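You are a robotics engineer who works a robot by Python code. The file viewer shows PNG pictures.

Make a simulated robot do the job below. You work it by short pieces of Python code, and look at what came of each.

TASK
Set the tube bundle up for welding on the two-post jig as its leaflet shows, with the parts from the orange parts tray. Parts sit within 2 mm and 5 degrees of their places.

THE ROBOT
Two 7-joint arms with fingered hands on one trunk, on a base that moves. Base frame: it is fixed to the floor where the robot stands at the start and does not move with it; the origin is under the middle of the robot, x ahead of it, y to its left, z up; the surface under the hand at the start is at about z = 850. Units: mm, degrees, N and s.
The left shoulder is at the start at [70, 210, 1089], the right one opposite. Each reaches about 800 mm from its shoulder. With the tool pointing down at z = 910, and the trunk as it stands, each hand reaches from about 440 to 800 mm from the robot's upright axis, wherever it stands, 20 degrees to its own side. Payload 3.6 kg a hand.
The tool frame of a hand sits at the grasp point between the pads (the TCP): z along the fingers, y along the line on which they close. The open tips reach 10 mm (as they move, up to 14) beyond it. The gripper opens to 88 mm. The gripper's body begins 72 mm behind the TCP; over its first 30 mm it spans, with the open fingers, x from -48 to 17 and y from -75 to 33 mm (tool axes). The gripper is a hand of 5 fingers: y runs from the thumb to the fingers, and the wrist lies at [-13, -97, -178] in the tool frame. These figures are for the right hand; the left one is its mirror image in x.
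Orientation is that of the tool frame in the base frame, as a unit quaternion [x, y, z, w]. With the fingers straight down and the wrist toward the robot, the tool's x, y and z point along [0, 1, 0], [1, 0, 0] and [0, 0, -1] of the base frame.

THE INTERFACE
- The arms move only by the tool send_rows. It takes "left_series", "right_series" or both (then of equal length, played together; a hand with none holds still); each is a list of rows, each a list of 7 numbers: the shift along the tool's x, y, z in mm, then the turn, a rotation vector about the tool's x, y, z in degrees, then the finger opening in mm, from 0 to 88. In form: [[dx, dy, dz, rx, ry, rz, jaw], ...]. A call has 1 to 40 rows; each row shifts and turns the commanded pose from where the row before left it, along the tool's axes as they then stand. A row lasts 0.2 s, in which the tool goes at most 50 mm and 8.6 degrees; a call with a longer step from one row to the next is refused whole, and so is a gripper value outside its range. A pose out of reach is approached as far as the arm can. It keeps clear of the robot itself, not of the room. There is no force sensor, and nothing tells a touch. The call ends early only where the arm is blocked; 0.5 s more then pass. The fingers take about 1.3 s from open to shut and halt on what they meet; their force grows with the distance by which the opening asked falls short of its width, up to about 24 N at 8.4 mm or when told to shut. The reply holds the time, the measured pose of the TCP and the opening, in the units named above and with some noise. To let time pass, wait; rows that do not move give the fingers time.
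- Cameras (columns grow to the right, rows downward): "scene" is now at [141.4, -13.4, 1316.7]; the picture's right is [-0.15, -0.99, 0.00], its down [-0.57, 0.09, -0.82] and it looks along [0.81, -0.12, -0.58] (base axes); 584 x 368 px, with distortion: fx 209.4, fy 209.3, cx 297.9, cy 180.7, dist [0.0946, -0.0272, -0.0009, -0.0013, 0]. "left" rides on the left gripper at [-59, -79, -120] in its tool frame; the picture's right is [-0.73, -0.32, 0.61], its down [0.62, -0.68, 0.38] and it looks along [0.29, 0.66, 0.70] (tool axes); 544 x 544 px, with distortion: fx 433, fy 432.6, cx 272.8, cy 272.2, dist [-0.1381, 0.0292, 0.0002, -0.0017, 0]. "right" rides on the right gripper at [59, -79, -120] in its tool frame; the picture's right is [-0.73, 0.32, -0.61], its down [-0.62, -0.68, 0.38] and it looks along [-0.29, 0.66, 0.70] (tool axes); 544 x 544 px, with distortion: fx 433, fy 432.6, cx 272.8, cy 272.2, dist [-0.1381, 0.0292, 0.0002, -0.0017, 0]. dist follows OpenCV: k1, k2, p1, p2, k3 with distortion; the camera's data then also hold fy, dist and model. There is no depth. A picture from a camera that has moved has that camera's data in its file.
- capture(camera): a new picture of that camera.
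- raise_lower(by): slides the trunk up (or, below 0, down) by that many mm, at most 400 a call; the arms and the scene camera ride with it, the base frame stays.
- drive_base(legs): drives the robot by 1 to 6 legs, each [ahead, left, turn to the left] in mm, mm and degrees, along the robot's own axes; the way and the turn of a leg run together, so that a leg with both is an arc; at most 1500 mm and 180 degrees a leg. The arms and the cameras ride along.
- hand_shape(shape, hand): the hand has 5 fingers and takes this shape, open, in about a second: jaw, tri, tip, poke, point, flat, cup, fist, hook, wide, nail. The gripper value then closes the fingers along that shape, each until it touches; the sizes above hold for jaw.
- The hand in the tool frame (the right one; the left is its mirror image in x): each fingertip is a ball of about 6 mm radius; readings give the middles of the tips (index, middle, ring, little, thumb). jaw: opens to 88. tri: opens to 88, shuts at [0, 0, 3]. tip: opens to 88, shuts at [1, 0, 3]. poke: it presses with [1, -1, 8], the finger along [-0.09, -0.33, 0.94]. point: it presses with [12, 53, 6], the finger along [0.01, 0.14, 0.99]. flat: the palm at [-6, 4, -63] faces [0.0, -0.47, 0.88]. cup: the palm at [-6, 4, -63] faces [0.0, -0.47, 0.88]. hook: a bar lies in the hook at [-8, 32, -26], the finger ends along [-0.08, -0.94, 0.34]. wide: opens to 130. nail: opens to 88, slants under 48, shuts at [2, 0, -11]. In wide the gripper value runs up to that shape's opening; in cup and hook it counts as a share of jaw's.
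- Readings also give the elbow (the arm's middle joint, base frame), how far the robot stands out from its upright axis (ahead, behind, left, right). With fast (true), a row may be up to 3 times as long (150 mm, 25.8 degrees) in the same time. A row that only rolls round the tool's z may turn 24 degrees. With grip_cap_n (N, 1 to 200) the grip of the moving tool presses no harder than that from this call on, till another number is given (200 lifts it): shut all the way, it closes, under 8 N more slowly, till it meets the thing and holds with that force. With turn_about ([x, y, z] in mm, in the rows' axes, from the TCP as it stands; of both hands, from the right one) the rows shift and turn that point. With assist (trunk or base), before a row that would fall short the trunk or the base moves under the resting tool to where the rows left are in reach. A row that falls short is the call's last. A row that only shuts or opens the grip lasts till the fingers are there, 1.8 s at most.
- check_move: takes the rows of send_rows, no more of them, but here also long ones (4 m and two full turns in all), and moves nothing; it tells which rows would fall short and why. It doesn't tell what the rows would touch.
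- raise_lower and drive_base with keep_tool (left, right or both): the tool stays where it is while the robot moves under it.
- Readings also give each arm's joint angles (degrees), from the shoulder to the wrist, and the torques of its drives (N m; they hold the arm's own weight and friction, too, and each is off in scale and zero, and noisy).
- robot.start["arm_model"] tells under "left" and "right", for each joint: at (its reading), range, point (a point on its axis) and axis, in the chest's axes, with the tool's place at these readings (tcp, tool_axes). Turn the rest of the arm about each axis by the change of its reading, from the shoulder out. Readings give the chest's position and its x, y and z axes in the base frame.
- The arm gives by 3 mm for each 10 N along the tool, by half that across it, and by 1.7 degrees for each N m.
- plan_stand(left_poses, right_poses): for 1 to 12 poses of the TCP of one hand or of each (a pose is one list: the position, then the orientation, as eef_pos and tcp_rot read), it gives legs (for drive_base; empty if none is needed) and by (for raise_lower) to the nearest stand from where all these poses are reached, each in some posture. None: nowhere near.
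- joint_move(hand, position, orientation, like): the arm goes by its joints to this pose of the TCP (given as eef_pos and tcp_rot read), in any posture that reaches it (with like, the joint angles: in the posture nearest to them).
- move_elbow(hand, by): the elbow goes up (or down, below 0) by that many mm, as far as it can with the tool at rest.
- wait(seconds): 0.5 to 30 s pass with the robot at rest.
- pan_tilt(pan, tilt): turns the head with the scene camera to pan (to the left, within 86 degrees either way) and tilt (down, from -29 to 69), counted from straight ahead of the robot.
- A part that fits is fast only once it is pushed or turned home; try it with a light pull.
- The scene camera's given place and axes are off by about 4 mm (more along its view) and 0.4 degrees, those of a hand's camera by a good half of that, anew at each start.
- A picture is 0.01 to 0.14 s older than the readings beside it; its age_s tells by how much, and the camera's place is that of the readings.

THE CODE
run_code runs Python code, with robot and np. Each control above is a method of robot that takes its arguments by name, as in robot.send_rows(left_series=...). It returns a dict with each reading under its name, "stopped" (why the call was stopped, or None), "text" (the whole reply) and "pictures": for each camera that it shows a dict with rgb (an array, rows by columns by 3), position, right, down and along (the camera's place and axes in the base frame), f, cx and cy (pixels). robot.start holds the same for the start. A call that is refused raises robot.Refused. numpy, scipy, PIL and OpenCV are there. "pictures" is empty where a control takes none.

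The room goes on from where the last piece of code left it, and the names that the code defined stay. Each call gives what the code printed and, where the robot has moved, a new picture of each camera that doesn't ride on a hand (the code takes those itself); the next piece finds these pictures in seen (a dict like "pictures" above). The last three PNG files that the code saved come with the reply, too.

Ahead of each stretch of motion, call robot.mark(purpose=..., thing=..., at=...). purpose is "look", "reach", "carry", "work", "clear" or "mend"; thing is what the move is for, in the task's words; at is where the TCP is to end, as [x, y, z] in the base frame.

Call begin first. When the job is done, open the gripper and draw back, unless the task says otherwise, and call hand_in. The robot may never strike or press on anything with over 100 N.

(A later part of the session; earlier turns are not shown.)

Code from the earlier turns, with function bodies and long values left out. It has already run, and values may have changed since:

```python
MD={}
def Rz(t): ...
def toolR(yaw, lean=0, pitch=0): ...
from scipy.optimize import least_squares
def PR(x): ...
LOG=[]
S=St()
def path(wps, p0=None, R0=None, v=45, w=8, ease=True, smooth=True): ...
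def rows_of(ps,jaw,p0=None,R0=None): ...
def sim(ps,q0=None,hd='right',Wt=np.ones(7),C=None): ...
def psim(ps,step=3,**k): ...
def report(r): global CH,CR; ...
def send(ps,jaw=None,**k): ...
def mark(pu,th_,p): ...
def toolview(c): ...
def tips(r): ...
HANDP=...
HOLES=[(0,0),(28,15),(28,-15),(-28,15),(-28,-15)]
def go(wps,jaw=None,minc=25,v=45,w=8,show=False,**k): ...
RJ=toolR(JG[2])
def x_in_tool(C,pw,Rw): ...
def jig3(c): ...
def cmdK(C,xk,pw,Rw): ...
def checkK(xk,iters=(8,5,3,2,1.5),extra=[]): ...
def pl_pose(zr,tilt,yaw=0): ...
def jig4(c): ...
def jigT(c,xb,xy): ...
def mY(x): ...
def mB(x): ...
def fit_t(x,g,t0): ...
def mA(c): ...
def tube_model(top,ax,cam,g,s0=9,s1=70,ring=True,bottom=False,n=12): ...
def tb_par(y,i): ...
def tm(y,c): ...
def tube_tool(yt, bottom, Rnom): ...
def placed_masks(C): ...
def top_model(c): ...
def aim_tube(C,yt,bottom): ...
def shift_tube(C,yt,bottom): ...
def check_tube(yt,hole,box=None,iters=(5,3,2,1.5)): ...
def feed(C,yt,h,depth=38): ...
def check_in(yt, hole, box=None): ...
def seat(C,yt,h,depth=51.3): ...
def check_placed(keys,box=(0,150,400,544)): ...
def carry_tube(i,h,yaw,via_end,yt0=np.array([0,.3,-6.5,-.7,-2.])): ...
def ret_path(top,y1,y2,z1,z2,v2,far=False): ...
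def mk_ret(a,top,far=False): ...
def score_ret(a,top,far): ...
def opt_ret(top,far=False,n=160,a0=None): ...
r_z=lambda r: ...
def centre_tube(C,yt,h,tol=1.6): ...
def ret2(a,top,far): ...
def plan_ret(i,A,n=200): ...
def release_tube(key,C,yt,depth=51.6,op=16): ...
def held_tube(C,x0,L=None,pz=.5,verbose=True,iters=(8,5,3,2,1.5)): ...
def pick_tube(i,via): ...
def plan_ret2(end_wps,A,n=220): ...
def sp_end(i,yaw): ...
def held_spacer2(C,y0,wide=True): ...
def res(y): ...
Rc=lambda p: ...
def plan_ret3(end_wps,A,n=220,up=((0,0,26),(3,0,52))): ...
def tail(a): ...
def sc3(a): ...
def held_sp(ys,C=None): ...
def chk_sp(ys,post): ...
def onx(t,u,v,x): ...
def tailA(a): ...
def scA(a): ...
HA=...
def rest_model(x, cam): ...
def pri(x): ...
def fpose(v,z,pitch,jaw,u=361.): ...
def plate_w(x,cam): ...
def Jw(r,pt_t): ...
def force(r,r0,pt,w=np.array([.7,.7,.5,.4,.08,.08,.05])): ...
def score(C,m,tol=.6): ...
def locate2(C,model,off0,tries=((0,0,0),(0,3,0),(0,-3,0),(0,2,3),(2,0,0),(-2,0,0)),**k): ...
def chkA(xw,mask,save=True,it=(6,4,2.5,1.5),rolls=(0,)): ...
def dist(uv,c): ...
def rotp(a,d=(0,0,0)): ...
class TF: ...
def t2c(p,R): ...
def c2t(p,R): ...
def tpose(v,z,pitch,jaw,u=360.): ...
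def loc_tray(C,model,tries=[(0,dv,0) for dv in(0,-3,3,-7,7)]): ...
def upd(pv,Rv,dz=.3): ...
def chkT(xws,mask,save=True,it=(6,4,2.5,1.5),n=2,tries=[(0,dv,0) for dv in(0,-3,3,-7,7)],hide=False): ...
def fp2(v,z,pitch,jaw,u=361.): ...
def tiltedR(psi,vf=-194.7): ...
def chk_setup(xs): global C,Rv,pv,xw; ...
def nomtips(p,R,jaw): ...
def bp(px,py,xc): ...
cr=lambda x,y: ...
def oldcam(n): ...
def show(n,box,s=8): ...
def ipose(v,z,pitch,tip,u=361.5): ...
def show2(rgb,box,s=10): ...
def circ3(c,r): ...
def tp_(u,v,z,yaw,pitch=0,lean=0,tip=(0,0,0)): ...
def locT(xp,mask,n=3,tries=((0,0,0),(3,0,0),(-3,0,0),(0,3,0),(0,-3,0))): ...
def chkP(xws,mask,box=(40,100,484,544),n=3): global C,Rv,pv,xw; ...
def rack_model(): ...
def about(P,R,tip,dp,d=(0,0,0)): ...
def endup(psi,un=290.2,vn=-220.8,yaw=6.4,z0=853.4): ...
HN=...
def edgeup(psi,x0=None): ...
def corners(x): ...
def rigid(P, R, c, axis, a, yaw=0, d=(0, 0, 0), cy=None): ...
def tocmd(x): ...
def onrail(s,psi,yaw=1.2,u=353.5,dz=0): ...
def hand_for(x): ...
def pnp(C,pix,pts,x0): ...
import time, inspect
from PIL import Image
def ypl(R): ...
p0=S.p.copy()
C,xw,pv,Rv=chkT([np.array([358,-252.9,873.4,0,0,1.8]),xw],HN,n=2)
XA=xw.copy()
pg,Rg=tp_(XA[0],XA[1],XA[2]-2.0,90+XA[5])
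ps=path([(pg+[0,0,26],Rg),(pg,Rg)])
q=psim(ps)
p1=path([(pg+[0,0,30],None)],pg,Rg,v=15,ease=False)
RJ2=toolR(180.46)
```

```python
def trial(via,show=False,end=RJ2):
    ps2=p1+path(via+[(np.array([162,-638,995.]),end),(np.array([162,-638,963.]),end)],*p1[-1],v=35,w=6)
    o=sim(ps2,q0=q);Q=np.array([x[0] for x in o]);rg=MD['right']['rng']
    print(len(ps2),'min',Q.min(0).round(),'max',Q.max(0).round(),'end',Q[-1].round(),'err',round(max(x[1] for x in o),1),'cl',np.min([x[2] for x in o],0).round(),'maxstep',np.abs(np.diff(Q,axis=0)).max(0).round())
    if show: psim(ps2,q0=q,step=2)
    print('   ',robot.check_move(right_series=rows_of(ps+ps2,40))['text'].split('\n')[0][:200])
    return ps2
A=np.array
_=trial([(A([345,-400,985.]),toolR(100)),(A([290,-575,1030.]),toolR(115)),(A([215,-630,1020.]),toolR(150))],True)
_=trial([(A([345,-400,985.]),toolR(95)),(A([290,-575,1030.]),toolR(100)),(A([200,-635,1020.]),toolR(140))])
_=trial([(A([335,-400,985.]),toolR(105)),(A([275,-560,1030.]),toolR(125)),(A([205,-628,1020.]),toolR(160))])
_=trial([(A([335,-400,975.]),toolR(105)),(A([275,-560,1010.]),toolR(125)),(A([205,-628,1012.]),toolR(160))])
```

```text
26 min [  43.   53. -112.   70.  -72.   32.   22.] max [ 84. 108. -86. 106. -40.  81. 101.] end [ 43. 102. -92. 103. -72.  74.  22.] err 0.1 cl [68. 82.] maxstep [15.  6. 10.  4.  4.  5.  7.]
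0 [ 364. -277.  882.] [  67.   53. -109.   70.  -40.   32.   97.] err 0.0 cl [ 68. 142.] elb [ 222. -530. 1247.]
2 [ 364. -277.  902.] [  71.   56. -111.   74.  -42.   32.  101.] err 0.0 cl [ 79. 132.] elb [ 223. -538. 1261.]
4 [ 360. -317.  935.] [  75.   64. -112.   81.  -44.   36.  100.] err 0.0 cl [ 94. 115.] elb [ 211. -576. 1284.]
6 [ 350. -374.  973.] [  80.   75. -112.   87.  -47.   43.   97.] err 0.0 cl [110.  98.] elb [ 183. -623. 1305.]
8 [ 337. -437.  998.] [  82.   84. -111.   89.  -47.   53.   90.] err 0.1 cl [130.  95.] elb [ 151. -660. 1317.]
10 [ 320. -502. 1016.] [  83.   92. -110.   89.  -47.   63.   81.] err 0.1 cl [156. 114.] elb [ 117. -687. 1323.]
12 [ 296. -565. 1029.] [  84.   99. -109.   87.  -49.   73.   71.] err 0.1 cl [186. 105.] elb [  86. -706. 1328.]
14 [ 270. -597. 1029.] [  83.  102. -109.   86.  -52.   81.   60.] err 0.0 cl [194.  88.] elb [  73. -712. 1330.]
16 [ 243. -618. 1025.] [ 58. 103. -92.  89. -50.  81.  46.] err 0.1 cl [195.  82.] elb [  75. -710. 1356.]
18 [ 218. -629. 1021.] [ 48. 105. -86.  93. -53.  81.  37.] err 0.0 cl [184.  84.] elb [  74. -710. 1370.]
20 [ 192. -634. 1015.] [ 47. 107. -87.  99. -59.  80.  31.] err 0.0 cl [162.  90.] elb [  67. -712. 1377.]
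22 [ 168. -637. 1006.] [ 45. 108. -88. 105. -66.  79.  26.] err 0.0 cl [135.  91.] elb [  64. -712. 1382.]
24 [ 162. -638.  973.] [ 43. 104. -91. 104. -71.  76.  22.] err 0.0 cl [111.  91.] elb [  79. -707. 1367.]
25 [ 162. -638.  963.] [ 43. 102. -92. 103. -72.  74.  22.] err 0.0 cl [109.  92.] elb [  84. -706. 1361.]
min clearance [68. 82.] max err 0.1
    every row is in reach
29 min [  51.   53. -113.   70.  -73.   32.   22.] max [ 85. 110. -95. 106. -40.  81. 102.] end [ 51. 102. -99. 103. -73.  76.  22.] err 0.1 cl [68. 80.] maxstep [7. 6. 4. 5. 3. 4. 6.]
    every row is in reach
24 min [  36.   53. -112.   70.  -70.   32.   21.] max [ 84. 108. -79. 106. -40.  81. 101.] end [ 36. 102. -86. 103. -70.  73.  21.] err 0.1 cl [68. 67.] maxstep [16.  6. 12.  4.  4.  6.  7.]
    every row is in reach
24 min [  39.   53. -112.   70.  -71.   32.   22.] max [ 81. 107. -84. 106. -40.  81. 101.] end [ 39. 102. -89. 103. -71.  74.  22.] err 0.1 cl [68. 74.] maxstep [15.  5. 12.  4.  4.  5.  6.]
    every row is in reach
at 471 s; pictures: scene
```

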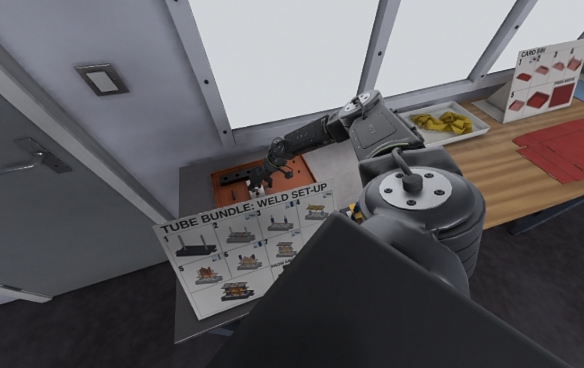

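```python
_=trial([(A([345,-420,990.]),toolR(90)),(A([270,-630,1025.]),toolR(60)),(A([194,-636,1018.]),toolR(0))],True,end=RJ)
_=trial([(A([345,-420,990.]),toolR(90)),(A([285,-600,1025.]),toolR(80)),(A([215,-640,1020.]),toolR(50)),(A([180,-638,1018.]),toolR(10))],False,end=RJ)
_=trial([(A([345,-420,990.]),toolR(90)),(A([285,-600,1025.]),toolR(85)),(A([190,-640,1020.]),toolR(65)),(A([168,-638,1012.]),toolR(10))],True,end=RJ)
for i,(p,R,r) in enumerate(LOG):
    if p[1]<-520 and i>28 and (abs(p[0]-161)>45 or p[2]>1000): print(i,p.round(0),ypl(R),r['t'],np.round(r['right_joint angles']))
```

```text
29 min [  27.   53. -114.   70.  -57.  -37.   97.] max [  84.  128. -100.  132.  -36.   46.  150.] end [  32.  117. -114.  127.  -44.  -37.  150.] err 0.1 cl [68. 73.] maxstep [11.  6.  8.  5.  6.  9.  7.]
0 [ 364. -277.  882.] [  67.   53. -109.   70.  -40.   32.   97.] err 0.0 cl [ 68. 142.] elb [ 222. -530. 1247.]
2 [ 364. -277.  902.] [  71.   56. -111.   74.  -42.   32.  101.] err 0.0 cl [ 79. 132.] elb [ 223. -538. 1261.]
4 [ 362. -317.  934.] [  76.   64. -113.   82.  -45.   33.  103.] err 0.0 cl [ 92. 113.] elb [ 210. -577. 1285.]
6 [ 354. -372.  970.] [  81.   76. -114.   89.  -48.   37.  104.] err 0.0 cl [105.  91.] elb [ 181. -627. 1307.]
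8 [ 342. -434.  994.] [  84.   87. -114.   94.  -50.   42.  104.] err 0.0 cl [119.  75.] elb [ 139. -670. 1319.]
10 [ 326. -498. 1006.] [  84.   98. -113.   97.  -51.   43.  104.] err 0.0 cl [137.  80.] elb [  90. -703. 1325.]
12 [ 306. -562. 1016.] [  84.  108. -112.   98.  -50.   46.  102.] err 0.1 cl [167. 113.] elb [  41. -725. 1331.]
14 [ 280. -621. 1024.] [  84.  118. -112.   98.  -49.   46.  102.] err 0.1 cl [201. 139.] elb [ -10. -737. 1337.]
16 [ 260. -631. 1025.] [  80.  124. -111.  105.  -51.   37.  111.] err 0.1 cl [195. 136.] elb [ -40. -740. 1351.]
18 [ 248. -633. 1025.] [  73.  127. -111.  111.  -54.   25.  123.] err 0.0 cl [184. 129.] elb [ -53. -739. 1372.]
20 [ 238. -633. 1024.] [  62.  128. -108.  117.  -57.   11.  137.] err 0.0 cl [172. 113.] elb [ -46. -733. 1406.]
22 [ 225. -634. 1022.] [  41.  126. -102.  122.  -53.   -7.  147.] err 0.0 cl [160.  98.] elb [ -10. -715. 1450.]
24 [ 208. -635. 1020.] [  29.  126. -100.  128.  -41.  -21.  147.] err 0.0 cl [150.  87.] elb [  15. -700. 1470.]
26 [ 168. -638. 1004.] [  30.  125. -108.  132.  -41.  -31.  149.] err 0.0 cl [156.  95.] elb [  13. -704. 1464.]
28 [ 162. -638.  963.] [  32.  117. -114.  127.  -44.  -37.  150.] err 0.0 cl [147.  86.] elb [  34. -713. 1425.]
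min clearance [68. 73.] max err 0.1
    every row is in reach
29 min [  42.   53. -122.   70.  -53.  -32.   91.] max [  85.  134. -109.  132.  -38.   55.  140.] end [  46.  120. -122.  127.  -39.  -32.  140.] err 0.1 cl [68. 77.] maxstep [7. 6. 5. 5. 5. 9. 6.]
    every row is in reach
30 min [  46.   53. -124.   70.  -51.  -30.   87.] max [  85.  138. -109.  132.  -35.   58.  135.] end [  50.  122. -124.  127.  -36.  -30.  135.] err 0.1 cl [68. 78.] maxstep [6. 7. 5. 5. 5. 8. 5.]
0 [ 364. -277.  882.] [  67.   53. -109.   70.  -40.   32.   97.] err 0.0 cl [ 68. 142.] elb [ 222. -530. 1247.]
2 [ 364. -277.  902.] [  71.   56. -111.   74.  -42.   32.  101.] err 0.0 cl [ 79. 132.] elb [ 223. -538. 1261.]
4 [ 361. -318.  934.] [  76.   64. -113.   82.  -45.   33.  103.] err 0.0 cl [ 92. 112.] elb [ 210. -579. 1286.]
6 [ 353. -376.  972.] [  81.   76. -114.   90.  -48.   38.  104.] err 0.0 cl [106.  90.] elb [ 178. -630. 1308.]
8 [ 341. -440.  996.] [  84.   87. -113.   93.  -49.   43.  102.] err 0.0 cl [123.  78.] elb [ 138. -671. 1319.]
10 [ 326. -506. 1011.] [  85.   97. -112.   94.  -49.   50.   96.] err 0.1 cl [150.  99.] elb [  95. -701. 1325.]
12 [ 304. -570. 1022.] [  85.  106. -112.   92.  -47.   56.   90.] err 0.0 cl [183. 122.] elb [  53. -721. 1329.]
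14 [ 259. -616. 1024.] [  84.  117. -112.   97.  -48.   55.   89.] err 0.0 cl [202. 123.] elb [  -5. -737. 1337.]
16 [ 197. -638. 1021.] [  81.  131. -114.  107.  -49.   48.   92.] err 0.0 cl [208. 110.] elb [ -77. -740. 1351.]
18 [ 184. -640. 1019.] [  79.  135. -116.  112.  -50.   38.  100.] err 0.0 cl [205. 115.] elb [-100. -737. 1362.]
20 [ 179. -639. 1018.] [  74.  137. -117.  117.  -51.   27.  110.] err 0.1 cl [199. 123.] elb [-109. -733. 1379.]
22 [ 175. -639. 1017.] [  67.  137. -117.  122.  -51.   13.  120.] err 0.0 cl [190. 123.] elb [-103. -730. 1403.]
24 [ 172. -638. 1015.] [  56.  135. -116.  126.  -48.   -2.  129.] err 0.0 cl [180. 122.] elb [ -76. -724. 1433.]
26 [ 167. -638. 1011.] [  47.  131. -115.  130.  -39.  -17.  132.] err 0.0 cl [169. 112.] elb [ -47. -718. 1451.]
28 [ 162. -638.  973.] [  49.  124. -122.  129.  -35.  -29.  134.] err 0.0 cl [150.  89.] elb [ -18. -726. 1422.]
29 [ 162. -638.  963.] [  50.  122. -124.  127.  -36.  -30.  135.] err 0.0 cl [147.  86.] elb [ -13. -728. 1412.]
min clearance [68. 78.] max err 0.1
    every row is in reach
30 [ 270. -630. 1025.] [60.  0.  0.] 66.2 [  80.  122. -111.  100.  132.  -43.  -78.]
31 [ 194. -636. 1018.] [0. 0. 0.] 68.8 [  34.  127. -106.  131.  147.   26.  -38.]
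37 [ 175. -637. 1003.] [ 8. -0. -0.] 78.2 [  35.  126. -111.  129.  128.   25.  -29.]
42 [ 167. -695. 1025.] [50.   1.9 -0.3] 87.7 [  74.  138. -117.  104.  145.  -42.  -92.]
46 [ 167. -697. 1004.] [50.   3.2 -0.9] 94.1 [  80.  137. -120.  100.  141.  -44.  -90.]
50 [ 166. -575. 1026.] [60.  3. -1.] 102.9 [  71.  134. -114.  123.  131.  -32.  -77.]
54 [ 165. -578. 1004.] [60.1  2.1 -1.6] 109.6 [  75.  133. -120.  121.  131.  -30.  -81.]
64 [ 182. -636. 1007.] [-3.1  5.8 13.1] 134.8 [  81.  138. -118.  125.   66.  -35.   32.]
65 [ 257. -671.  894.] [-23.9   0.3  17.5] 139.7 [  90.  110. -138.   99.   51.  -32.   73.]
66 [ 248. -668.  874.] [-23.9   0.3  17.5] 141.0 [  85.  105. -142.   98.   42.  -26.   87.]
67 [ 246. -667.  866.] [-23.9   0.3  17.5] 142.2 [  80.  101. -142.   97.   38.  -24.   95.]
68 [ 242. -743.  861.] [-19.3   0.3  17.5] 144.4 [  56.   97. -130.   82.   40.   -3.   94.]
69 [ 237. -834.  864.] [-1.9  0.3 17.5] 146.8 [  37.   86. -134.   55.   50.   30.   84.]
70 [ 237. -836.  861.] [-1.9  0.3 17.5] 148.8 [  36.   85. -134.   53.   52.   30.   84.]
71 [  32. -835.  863.] [-1.9  0.3 17.5] 152.4 [  -4.   86. -123.   78.   99.   52.   35.]
72 [  -3. -835.  908.] [-1.9  0.3 17.5] 155.7 [  -8.   91. -124.   86.   99.   58.   31.]
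73 [ -32. -839.  853.] [0. 0. 0.] 164.2 [-33.  69. -35.  89. -50. -44. -33.]
74 [  -8. -839.  852.] [0. 0. 0.] 165.6 [-29.  68. -35.  86. -50. -40. -34.]
75 [  -8. -839.  852.] [0. 0. 0.] 167.4 [-29.  68. -35.  86. -50. -40. -34.]
76 [  14. -827.  902.] [0. 0. 0.] 169.9 [-33.  79. -33.  96. -39. -43. -37.]
85 [  75. -663.  917.] [-165.     2.4   94.4] 187.8 [-15.  59. -24.  95. -28. -33. -84.]
86 [ -30. -790. 1020.] [-175.4   -1.9   68.1] 189.7 [-23. 123. -52. 126. -27. -30. -18.]
91 [ 149. -607. 1019.] [15.  -0.2 -1.5] 205.6 [  77.  147. -124.  135.   43.  -17.   29.]
92 [ 145. -609. 1014.] [15.   2.6 -1.7] 207.3 [  73.  145. -125.  134.   40.  -11.   36.]
93 [ 151. -611. 1016.] [15.   2.6 -1.7] 209.6 [  72.  144. -124.  133.   41.  -11.   36.]
97 [ 152. -610. 1007.] [15.1  1.  -3.7] 216.4 [  78.  145. -128.  132.   36.  -12.   35.]
101 [ 146. -665. 1020.] [50.   0.7 -2. ] 226.9 [  82.  145. -118.  112.  131.  -41.  -83.]
102 [ 151. -668. 1016.] [50.   0.7 -2. ] 227.8 [  83.  144. -118.  111.  131.  -42.  -83.]
109 [ 161. -638. 1021.] [33. -0. -3.] 243.9 [  81.  147. -120.  123.  115.  -24.  -54.]
110 [ 159. -638. 1017.] [33. -0. -3.] 245.3 [  80.  146. -121.  122.  118.  -22.  -57.]
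117 [ 176. -610. 1021.] [58.  -0.  -2.5] 261.6 [  90.  141. -118.  117.  118.  -44.  -72.]
124 [ 176. -665. 1020.] [16.   0.  -2.5] 279.0 [  77.  145. -120.  123.   89.  -14.  -15.]
125 [ 174. -667. 1016.] [16.   0.  -2.5] 280.8 [  74.  143. -121.  122.   92.  -10.  -17.]
132 [ 162. -698. 1025.] [10.  -3.1 -0.9] 294.6 [  69.  145. -119.  123.   74.   -8.    5.]
133 [ 161. -702. 1021.] [10.   1.7 -3.3] 295.8 [  46.  134. -120.  118.   77.   18.   15.]
140 [ 162. -576. 1025.] [10.  -0.6 -0.7] 311.9 [  83.  145. -125.  142.   31.  -31.   46.]
at 471 s; pictures: scene
```

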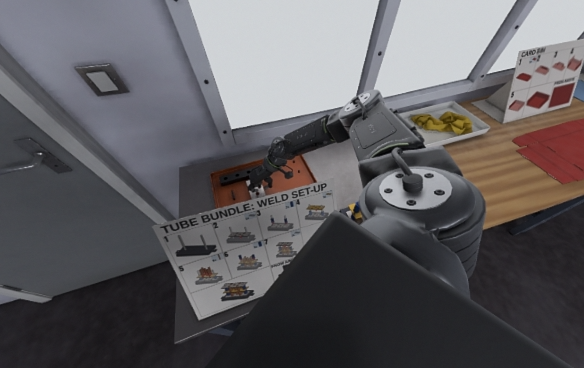

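```python
mark('reach','steel plate',pg)
r=go([(pg+[0,0,22],Rg)],jaw=70,v=9,w=3)
r=robot.hand_shape(shape='tri',hand='right');S.jaw=88;report(r);print(tips(r))
C,xw,pv,Rv=chkT([XA],HA,n=3);print(pv-S.p)
```

```text
t 472.4 stop None tcp [ 362.99 -278.08  893.8 ] d [-1.35 -0.66 -0.27] dR [-0.  -0.1 -0. ] open 69.4
 q [69.3, 55.3, -110.2, 73.3, -41.7, 31.3, 99.5] elb [ 221.16 -534.37 1252.6 ] cl [ 75. 134.] chest [-225.68 -290.08 1335.1 ] tq [13.43, 1.76, 3.11, 0.75, 0.27, 0.07, 0.03]
["right joints allow a turn about the tool's z of: [30.0, -60.0]"]
t 473.3 stop None tcp [ 362.99 -278.08  893.8 ] d [-1.35 -0.66 -0.27] dR [ 0.1 -0.  -0. ] open 79.9
 q [69.3, 55.3, -110.2, 73.2, -41.7, 31.3, 99.5] elb [ 221.16 -534.37 1252.6 ] cl [ 75. 134.] chest [-225.76 -290.01 1335.1 ] tq [13.53, 1.85, 3.07, 0.64, 0.26, 0.08, 0.04]
[[6.9, 48.7, 3.0], [-7.0, 44.0, 4.2], [0.2, -49.4, 0.7]]
locate n 48 med 0.06 d [ 1.22 -1.32  1.82  0.09  0.04  0.  ] | tcp [ 358.28 -254.13  893.61] off [-6.07 23.28 -0.46] [ 0.2   0.01 -2.23]
plate (216, array([ 357.82, -253.43,  873.78,   -0.2 ,    0.08,    1.8 ]))
tips world [[349.8, -205.7, 890.8], [363.9, -209.9, 889.6], [359.6, -303.5, 892.7]]
tips in plate [[-6.5, 47.9, 17.2], [7.4, 43.2, 15.9], [0.2, -50.2, 18.8]]
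[-6.07 23.28 -0.46]
at 473 s; pictures: scene, a.png
```

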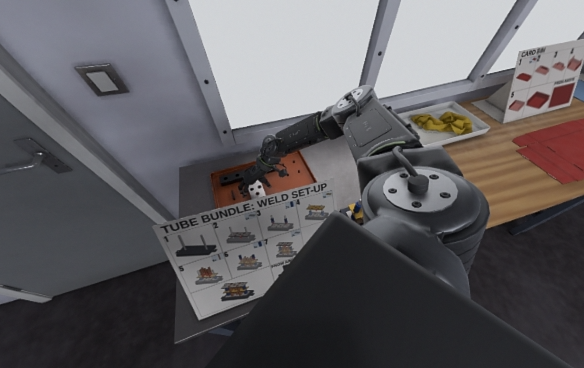

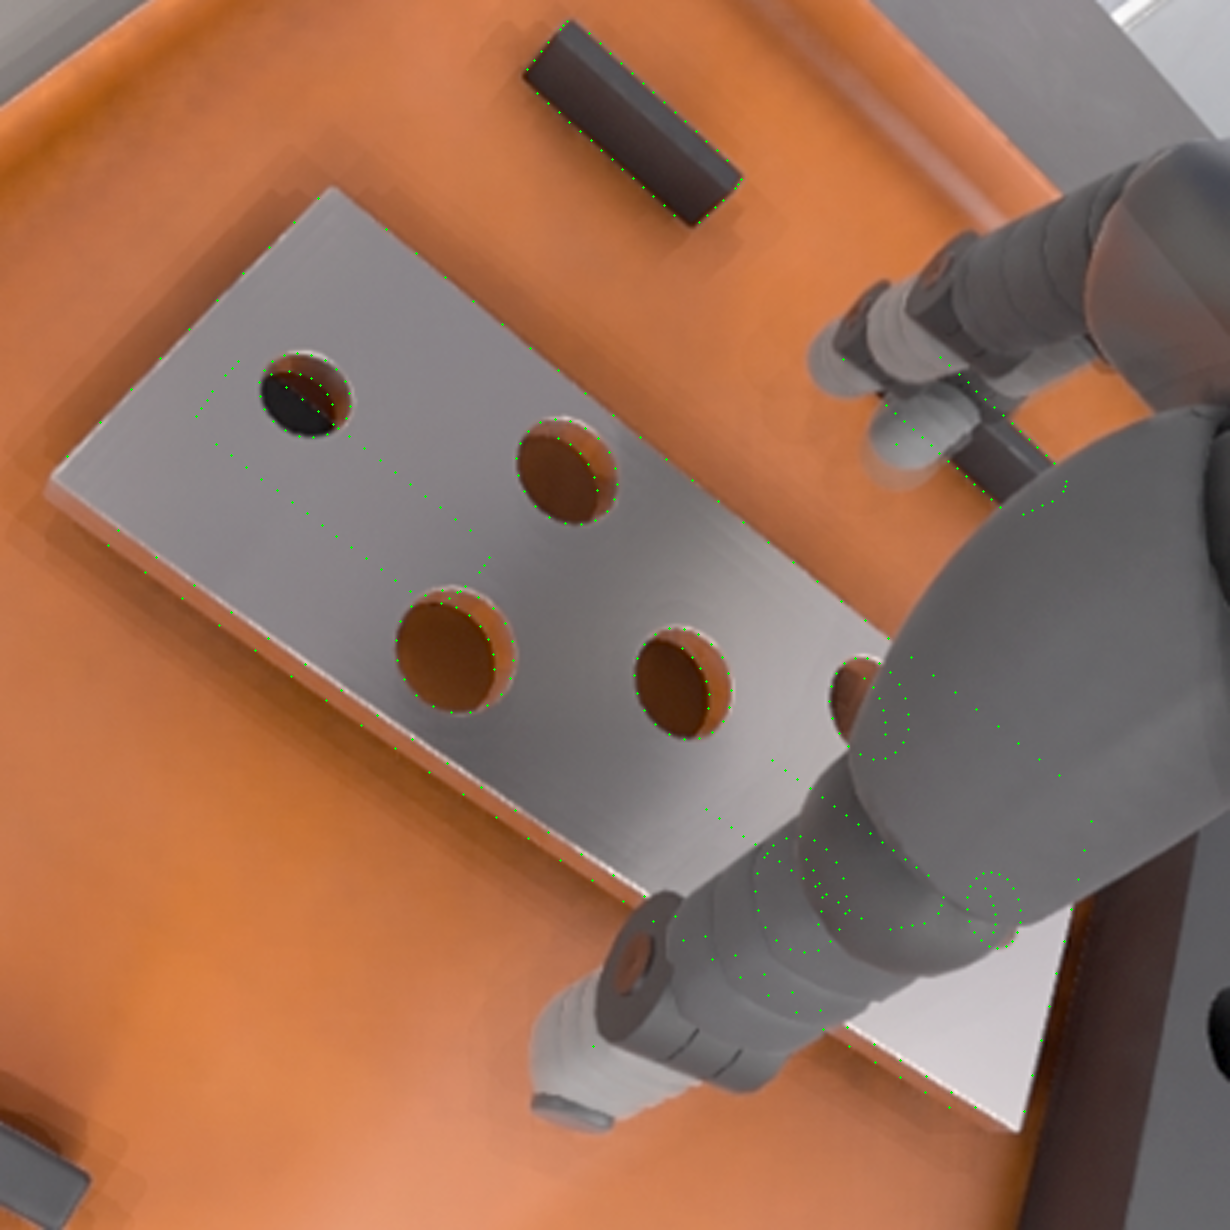

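```python
XA=xw.copy()
Rt=toolR(90+XA[5]);pt=XA[:3]+np.array([0,-0.3,-2.0])
Zq=Rz(np.radians(TF.phi));p2=S.p+Zq@(pt-pv);R2=Zq@Rt@Rv.T@Zq.T@S.R;print(p2,ypl(R2))
mark('reach','steel plate',p2)
ps=path([(p2,R2)],v=7);n=len(ps)
r=send(ps+[(p2,R2)],list(np.linspace(80,62,n))+[62],grip_cap_n=200)
time.sleep(.3)
C,xw,pv,Rv=chkT([XA],HANDP,n=3);print(pv-S.p,tips(r))
```

```text
[ 363.87 -277.03  872.24] [94.   0.   0.2]
t 475.2 stop None tcp [ 364.1 -277.7  871.6] d [ 0.22 -0.67 -0.64] dR [ 0.3 -0.  -0. ] open 62.7
 q [65.3, 53.0, -108.0, 69.0, -39.6, 31.3, 95.8] elb [ 217.08 -529.6  1241.1 ] cl [ 62. 145.] chest [-225.69 -289.94 1335.1 ] tq [13.78, 2.38, 3.0, 0.85, 0.24, 0.04, 0.08]
["right joints allow a turn about the tool's z of: [30.0, -50.0]"]
locate n 46 med 0.05 d [-0.7   2.51 -2.51  0.1   0.13  0.13] | tcp [ 357.87 -253.71  872.25] off [-6.01 23.32  0.01] [ 0.49  0.05 -2.42]
plate (208, array([ 357.53, -253.67,  873.49,   -0.06,    0.1 ,    1.61]))
tips world [[350.1, -217.2, 869.2], [365.2, -216.7, 868.2], [358.6, -290.6, 869.5]]
tips in plate [[-6.4, 36.7, -4.2], [8.7, 36.8, -5.2], [0.1, -36.9, -4.1]]
[-6.01 23.32  0.01] [[6.7, 36.7, 3.2], [-8.4, 36.8, 4.2], [0.3, -36.9, 2.6]]
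at 475 s; pictures: scene, a.png
```

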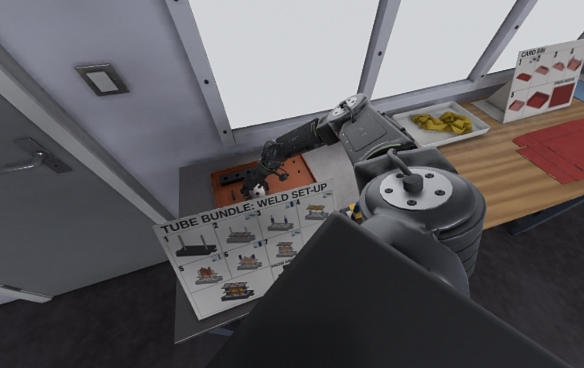

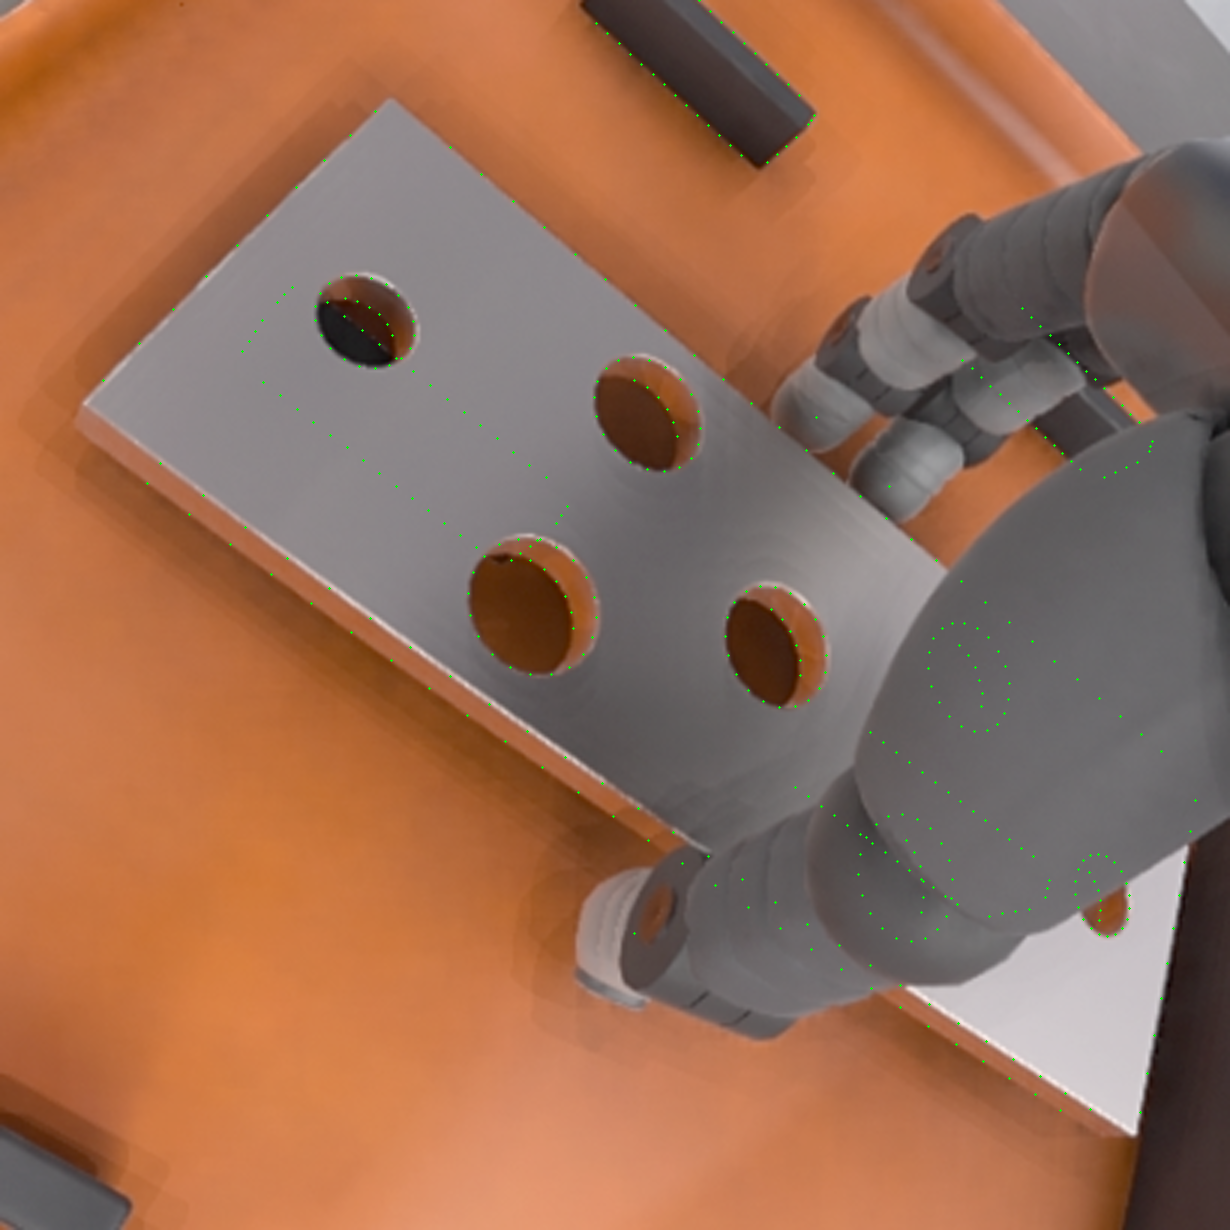

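```python
p2=S.p+[0,0,-0.5]
r=send([(p2,S.R)]*3,[56,0,0],grip_cap_n=200)
time.sleep(.3)
C,xw,pv,Rv=chkT([xw],HANDP,n=3);print(pv-S.p,tips(r))
xc=x_in_tool(C,xw[:3],PR(xw)@np.diag([1,-1,-1]));print(xc)
```

```text
t 477.9 stop None tcp [ 363.48 -277.97  876.2 ] d [-0.39 -0.93  4.46] dR [ 0.3 -0.1 -0.8] open 14.5
 q [66.1, 53.4, -108.6, 69.7, -40.0, 30.8, 97.1] elb [ 219.1  -530.78 1243.6 ] cl [ 64. 142.] chest [-227.05 -289.83 1334.9 ] tq [10.88, -0.31, 1.87, 2.87, 0.07, 0.21, -0.29]
["right joints allow a turn about the tool's z of: [30.0, -50.0]"]
locate n 49 med 0.08 d [ 2.18  3.19 -6.52  0.14 -0.08 -0.04] | tcp [ 358.81 -255.97  875.78] off [-5.06 21.06  4.04] [ 0.19 -0.03 -2.88]
plate (31, array([ 357.27, -254.63,  875.02,   -4.92,    1.11,    2.9 ]))
tips world [[353.6, -247.6, 875.0], [366.6, -248.9, 874.5], [358.8, -265.3, 876.0]]
tips in plate [[-3.3, 7.2, 0.5], [9.6, 5.3, 0.1], [1.0, -10.7, 0.1]]
[-5.06 21.06  4.04] [[5.0, 8.5, 0.8], [-7.9, 6.9, 1.3], [0.2, -9.3, -0.2]]
[  1.51   1.37   0.75  -4.91  -1.15 178.25]
at 478 s; pictures: scene, a.png
```

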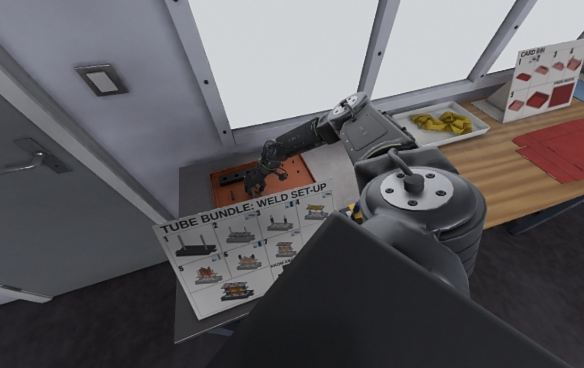

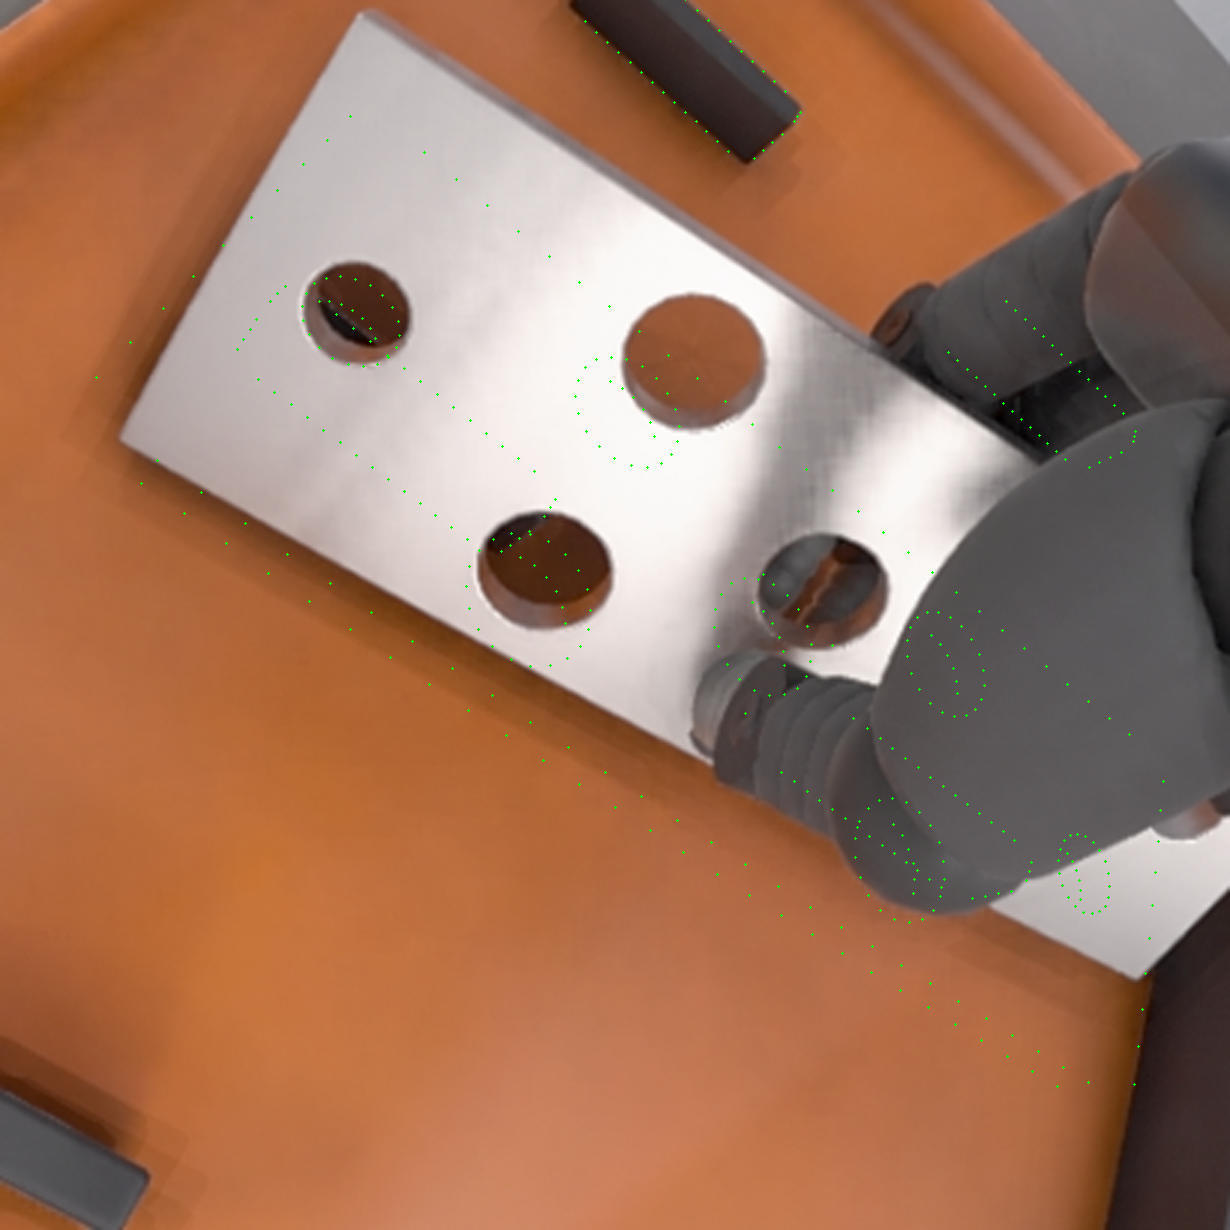

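```python
print(PR([0,0,0,10,0,0]),HOLES)
pix=[cr(*p) for p in [(120,438),(360,13),(357,313),(694,361),(544,570),(822,591),(1138,979)]]
pts_=[(-75,-27,0),(-75,27,0),(-60,0,0),(-28,15,0),(-28,-15,0),(0,0,0),(75,-27,0)]
x=pnp(C,pix,pts_,np.array([357,-256,875,45,0,2.]));print(x, (C.proj(x[:3]+np.array(pts_)@PR(x).T)-np.array(pix)).round(1))
HT=[(500,840),(455,760),(470,700),(520,695),(580,720),(600,640),(680,570),(570,490),(610,450),(720,380),(780,350),(1088,420),(1088,1088),(1020,1020),(850,810),(690,860),(620,885),(560,850)]
C,xw,pv,Rv=chkT([x],HT,n=4);print(pv-S.p,corners(xw))
print(S.r['right_fingertips'])
Image.fromarray(C.rgb).resize((1088,1088)).save('c.png')
```

```text
[[ 1.    0.    0.  ]
 [ 0.    0.98 -0.17]
 [ 0.    0.17  0.98]] [(0, 0), (28, 15), (28, -15), (-28, 15), (-28, -15)]
[ 356.81 -251.83  885.51   55.55   -6.75    9.59] [[ 0.1  0.2]
 [-0.  -0.5]
 [ 0.3  0.2]
 [-0.7  0.3]
 [ 0.4 -0. ]
 [ 0.  -0. ]
 [-0.1  0. ]]
locate n 50 med 0.08 d [ 2.09  3.21 -6.59  0.13 -0.06 -0.  ] | tcp [ 358.76 -256.06  875.78] off [-5.11 20.97  4.04] [ 0.21 -0.02 -2.91]
plate (159, array([ 356.68, -252.43,  886.05,   55.88,   -6.37,    9.57]))
tips world [[353.6, -247.7, 875.0], [366.5, -249.0, 874.5], [358.7, -265.4, 876.0]]
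tips in plate [[-3.5, -6.1, -10.3], [9.0, -9.1, -8.8], [-0.4, -15.7, 5.2]]
[-5.11 20.97  4.04] [[286.1, -270.9, 853.3], [434.4, -253.5, 867.4], [278.4, -241.4, 898.0], [426.7, -224.0, 912.1]]
[[5.0, 8.5, 0.8], [-7.9, 6.9, 1.3], [-20.1, -7.6, -56.8], [-31.6, -5.0, -59.5], [0.2, -9.3, -0.2]]
at 478 s; pictures: a.png, c.png
```

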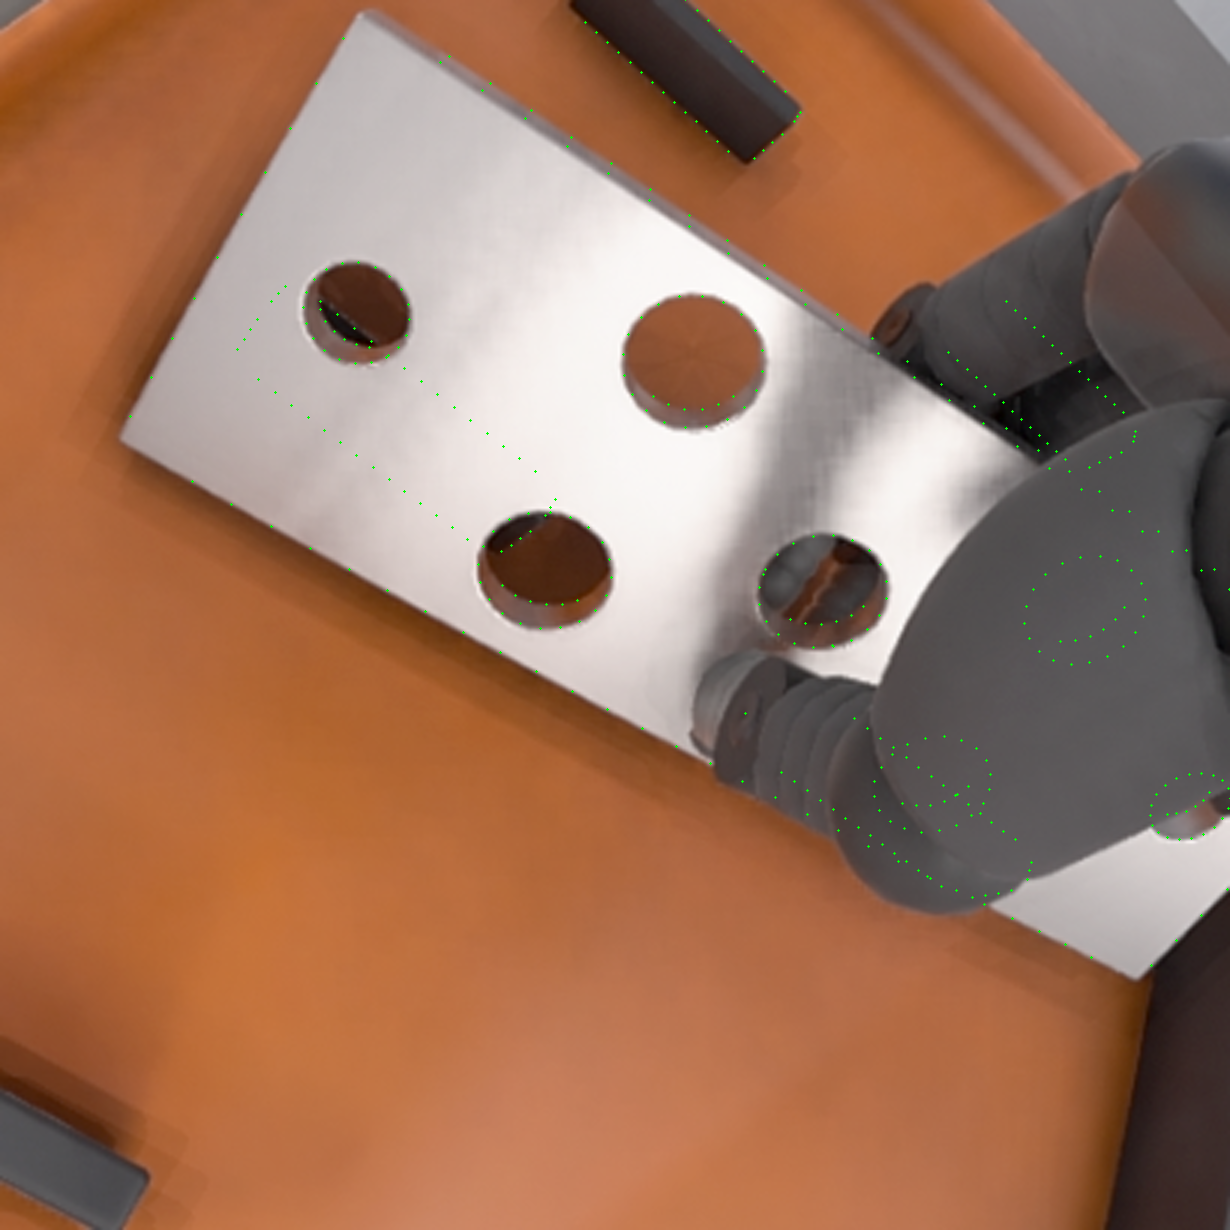

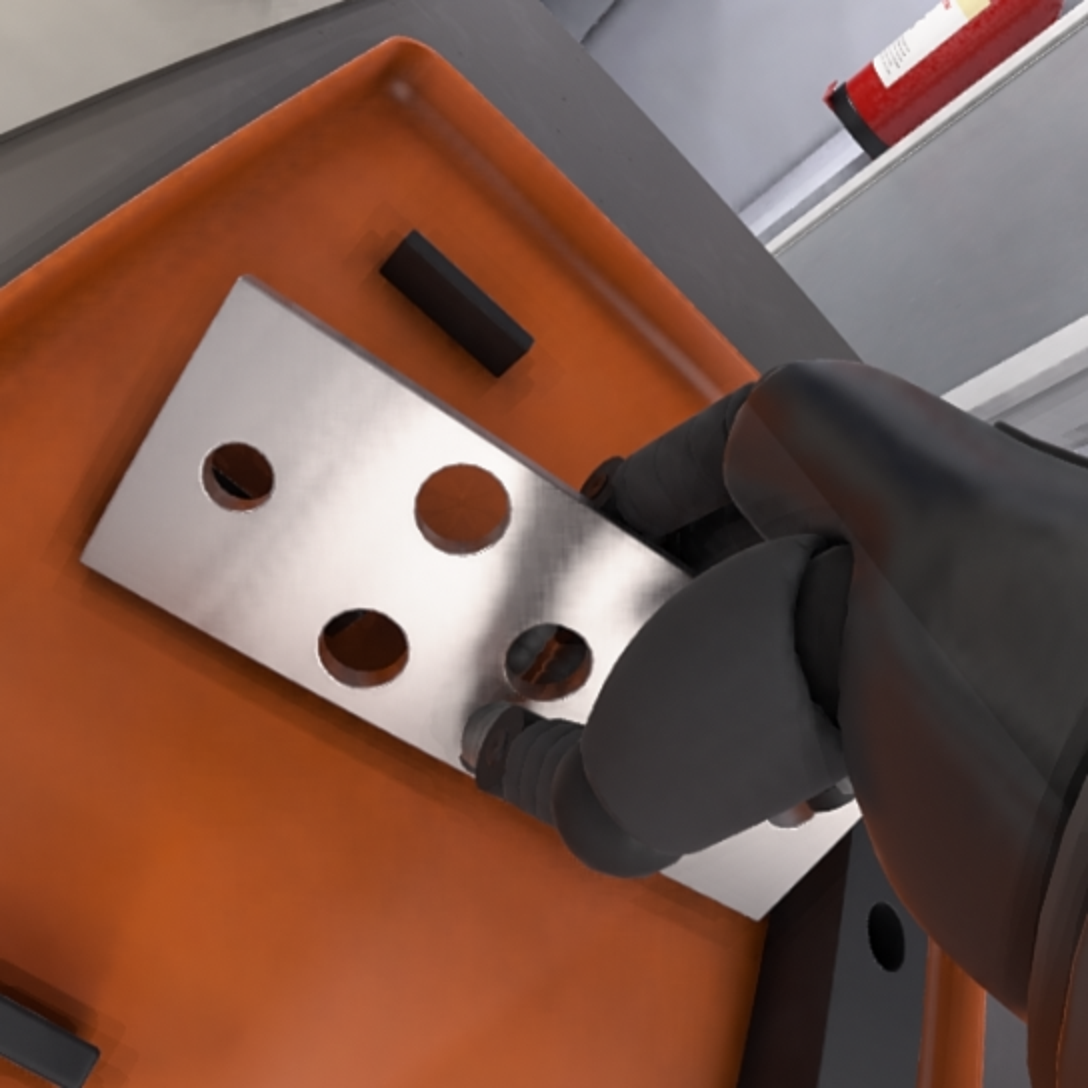

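```python
t=toolview(C)
print([a for a in dir(t) if not a.startswith('_')])
def onx(px,py,x0):
    u=np.array(cr(px,py))
    f=least_squares(lambda a:(t.proj(np.array([[x0,a[0],a[1]]]))[0]-u),[20,-10.]).x;return f.round(1)
print('62: tip',onx(817,415,7),'DIP',onx(848,330,13.5),'PIP',onx(935,262,14.5),'thumb IP',onx(655,908,9))
print('85: tip',onx(842,360,7),'DIP',onx(855,325,13.5),'PIP',onx(935,275,14.5),'thumb IP',onx(632,965,9))
print('14: PIP',onx(895,325,14.5),'thumb IP',onx(745,715,9))
xc=x_in_tool(C,xw[:3],PR(xw));print(xc)
Pt=lambda p:(Rv.T@(xw[:3]+PR(xw)@np.array(p,float)-pv)).round(1)
for p in [(0,27,0),(0,27,-6),(0,-27,0),(0,-27,-6),(0,0,-3)]:print(p,Pt(p))
for i in range(54,65):
    p,R,r=LOG[i];print(i,p.round(1),ypl(R),r['t'],r['right_opening'],tips(r))
force(LOG[-1][2],LOG[-2][2],S.p)
```

```text
['R', 'R0', 'adj', 'g', 'mask', 'name', 'onz', 'p', 'pc', 'pos', 'pos0', 'proj', 'ray', 'rgb']
62: tip [36.4  2.4] DIP [ 39.6 -10.4] PIP [ 39.2 -28.6] thumb IP [-41.3 -17.9]
85: tip [48.3  2.8] DIP [ 39.6 -11.8] PIP [ 35.6 -30.1] thumb IP [-46.8 -18.3]
14: PIP [ 29.3 -25.5] thumb IP [-20.5 -18.9]
[   2.01    3.67  -10.27 -122.98   13.95 -175.49]
(0, 27, 0) [  5.6  18.5 -32.6]
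(0, 27, -6) [  5.7  23.5 -29.2]
(0, -27, 0) [ -1.5 -11.1  12. ]
(0, -27, -6) [-1.4 -6.1 15.4]
(0, 0, -3) [ 2.1  6.2 -8.6]
54 [ 165.5 -578.1 1003.9] [60.1  2.1 -1.6] 109.6 34.7 [[8.0, 23.9, 4.0], [-6.9, 22.4, 3.1], [-1.4, -25.3, 1.4]]
55 [ 375.  -135.7  904.4] [90.  0. -0.] 113.2 34.7 [[8.0, 23.9, 4.0], [-6.9, 22.4, 3.1], [-1.4, -25.3, 1.4]]
56 [ 377.5 -140.3  881.1] [90.  0. -0.] 116.3 0.2 [[2.4, 0.2, 3.8], [-7.7, -2.6, -40.5], [5.0, -2.7, -35.1]]
57 [ 364.7 -156.7  870.3] [90.  0. -0.] 119.2 0.2 [[1.7, -0.3, 3.0], [-7.7, -2.6, -40.5], [5.0, -2.7, -35.1]]
58 [ 360.7 -166.2  872.8] [90.  0. -0.] 121.2 0.2 [[2.0, -2.4, 2.1], [-7.7, -2.6, -40.5], [5.2, -2.8, -34.1]]
59 [ 360.7 -165.   898.8] [93.5  0.  -0. ] 123.0 0.2 [[1.9, 0.1, 2.8], [-7.7, -2.6, -40.5], [5.3, -3.5, -35.2]]
60 [ 360.5 -164.7  869.9] [93.5  0.  -0. ] 126.7 61.0 [[6.9, 37.2, 3.3], [-6.8, 37.4, 3.7], [0.1, -37.3, 2.2]]
61 [ 360.5 -164.7  869.9] [93.5  0.  -0. ] 128.1 48.7 [[6.7, 30.9, 4.0], [-7.3, 30.8, 2.4], [0.8, -30.7, 2.3]]
62 [ 360.5 -164.7  869.9] [93.5  0.  -0. ] 129.0 38.8 [[6.7, 26.8, 2.5], [-6.8, 21.5, 1.4], [0.5, -27.6, 3.2]]
63 [ 360.5 -164.7  894.9] [93.5  0.  -0. ] 130.6 38.7 [[6.7, 26.8, 2.5], [-6.8, 21.5, 1.4], [0.5, -27.6, 3.2]]
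64 [ 181.9 -636.4 1006.6] [-3.1  5.8 13.1] 134.8 10.9 [[6.4, 11.0, 2.9], [-6.4, 10.9, 3.0], [-0.1, -8.3, 1.1]]
F on world [-1.7 -1.3 -5.5] sd [0.4 0.2 1.1] res [-0.12 -2.75  0.68  1.96  0.16  0.21 -0.15]
at 478 s; pictures: none, as the robot has not moved
```

```python
xt=onrail(0,0);print(xt)
def on_edge(roll,yc=-2.75,u=353.,yaw=1.2,dz=0.):
    # underside point yc on the rail's right top edge
    x=np.array([0,0,0,roll,0,yaw],float);x[:3]=np.array([u,-253.5+(u-353.5)*.0205-2.73,866.68+dz])-PR(x)@[0,yc,-6];return x
xt=on_edge(12,dz=.7)
Q=PR(xt)@PR(xw).T;pt=xt[:3]+Q@(pv-xw[:3]);Rt=Q@Rv
print(xt,pt,ypl(Rt),(np.array(tips(S.r))@Rt.T+pt).round(1),(pt+Rt@[7,29.3,-25.5]).round(1),(pt+Rt@[-7,29.3,-25.5]).round(1))
p3,R3=hand_for(xt)
ps=path([(S.p+[0,0,14],None),(p3+[0,0,15],R3),(p3+[0,0,4],R3)],w=6)
psim(ps,step=1);print(robot.check_move(right_series=rows_of(ps,0))['text'].split('\n')[0])
```

```text
[ 353.5  -250.77  872.68    0.      0.      1.2 ]
[ 352.97 -254.8   873.82   12.      0.      1.2 ] [ 353.85 -264.76  869.04] [83.5 -0.  44.3] [[ 349.5 -258.7  862.5]
 [ 362.2 -261.7  863.3]
 [ 352.9 -271.2  875.7]] [ 351.3 -225.4  866.8] [ 365.2 -227.   866.8]
0 [ 364. -277.  886.] [  69.   53. -111.   71.  -42.   31.  100.] err 0.0 cl [ 72. 139.] elb [ 222. -528. 1251.]
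1 [ 364. -278.  886.] [  74.   51. -118.   72.  -47.   30.  110.] err 0.0 cl [ 82. 134.] elb [ 230. -515. 1264.]
2 [ 363. -279.  886.] [  79.   48. -125.   72.  -52.   30.  119.] err 0.0 cl [ 91. 130.] elb [ 237. -498. 1276.]
3 [ 362. -280.  885.] [  83.   44. -131.   72.  -56.   31.  128.] err 0.0 cl [ 98. 127.] elb [ 242. -480. 1287.]
4 [ 362. -282.  885.] [  85.   41. -136.   72.  -59.   32.  135.] err 0.0 cl [102. 124.] elb [ 246. -460. 1295.]
5 [ 361. -283.  884.] [  87.   37. -140.   70.  -60.   34.  141.] err 0.0 cl [103. 123.] elb [ 248. -439. 1299.]
6 [ 360. -285.  883.] [  87.   33. -143.   68.  -61.   38.  146.] err 0.1 cl [103. 122.] elb [ 247. -418. 1300.]
7 [ 360. -286.  882.] [  87.   29. -145.   65.  -62.   42.  149.] err 0.0 cl [100. 123.] elb [ 245. -398. 1297.]
8 [ 359. -286.  880.] [  86.   25. -146.   61.  -61.   46.  151.] err 0.0 cl [ 95. 126.] elb [ 241. -378. 1289.]
9 [ 359. -286.  869.] [  83.   24. -146.   58.  -61.   46.  151.] err 0.0 cl [ 88. 131.] elb [ 239. -374. 1278.]
min clearance [ 72. 122.] max err 0.1
every row is in reach
at 478 s; pictures: scene
```

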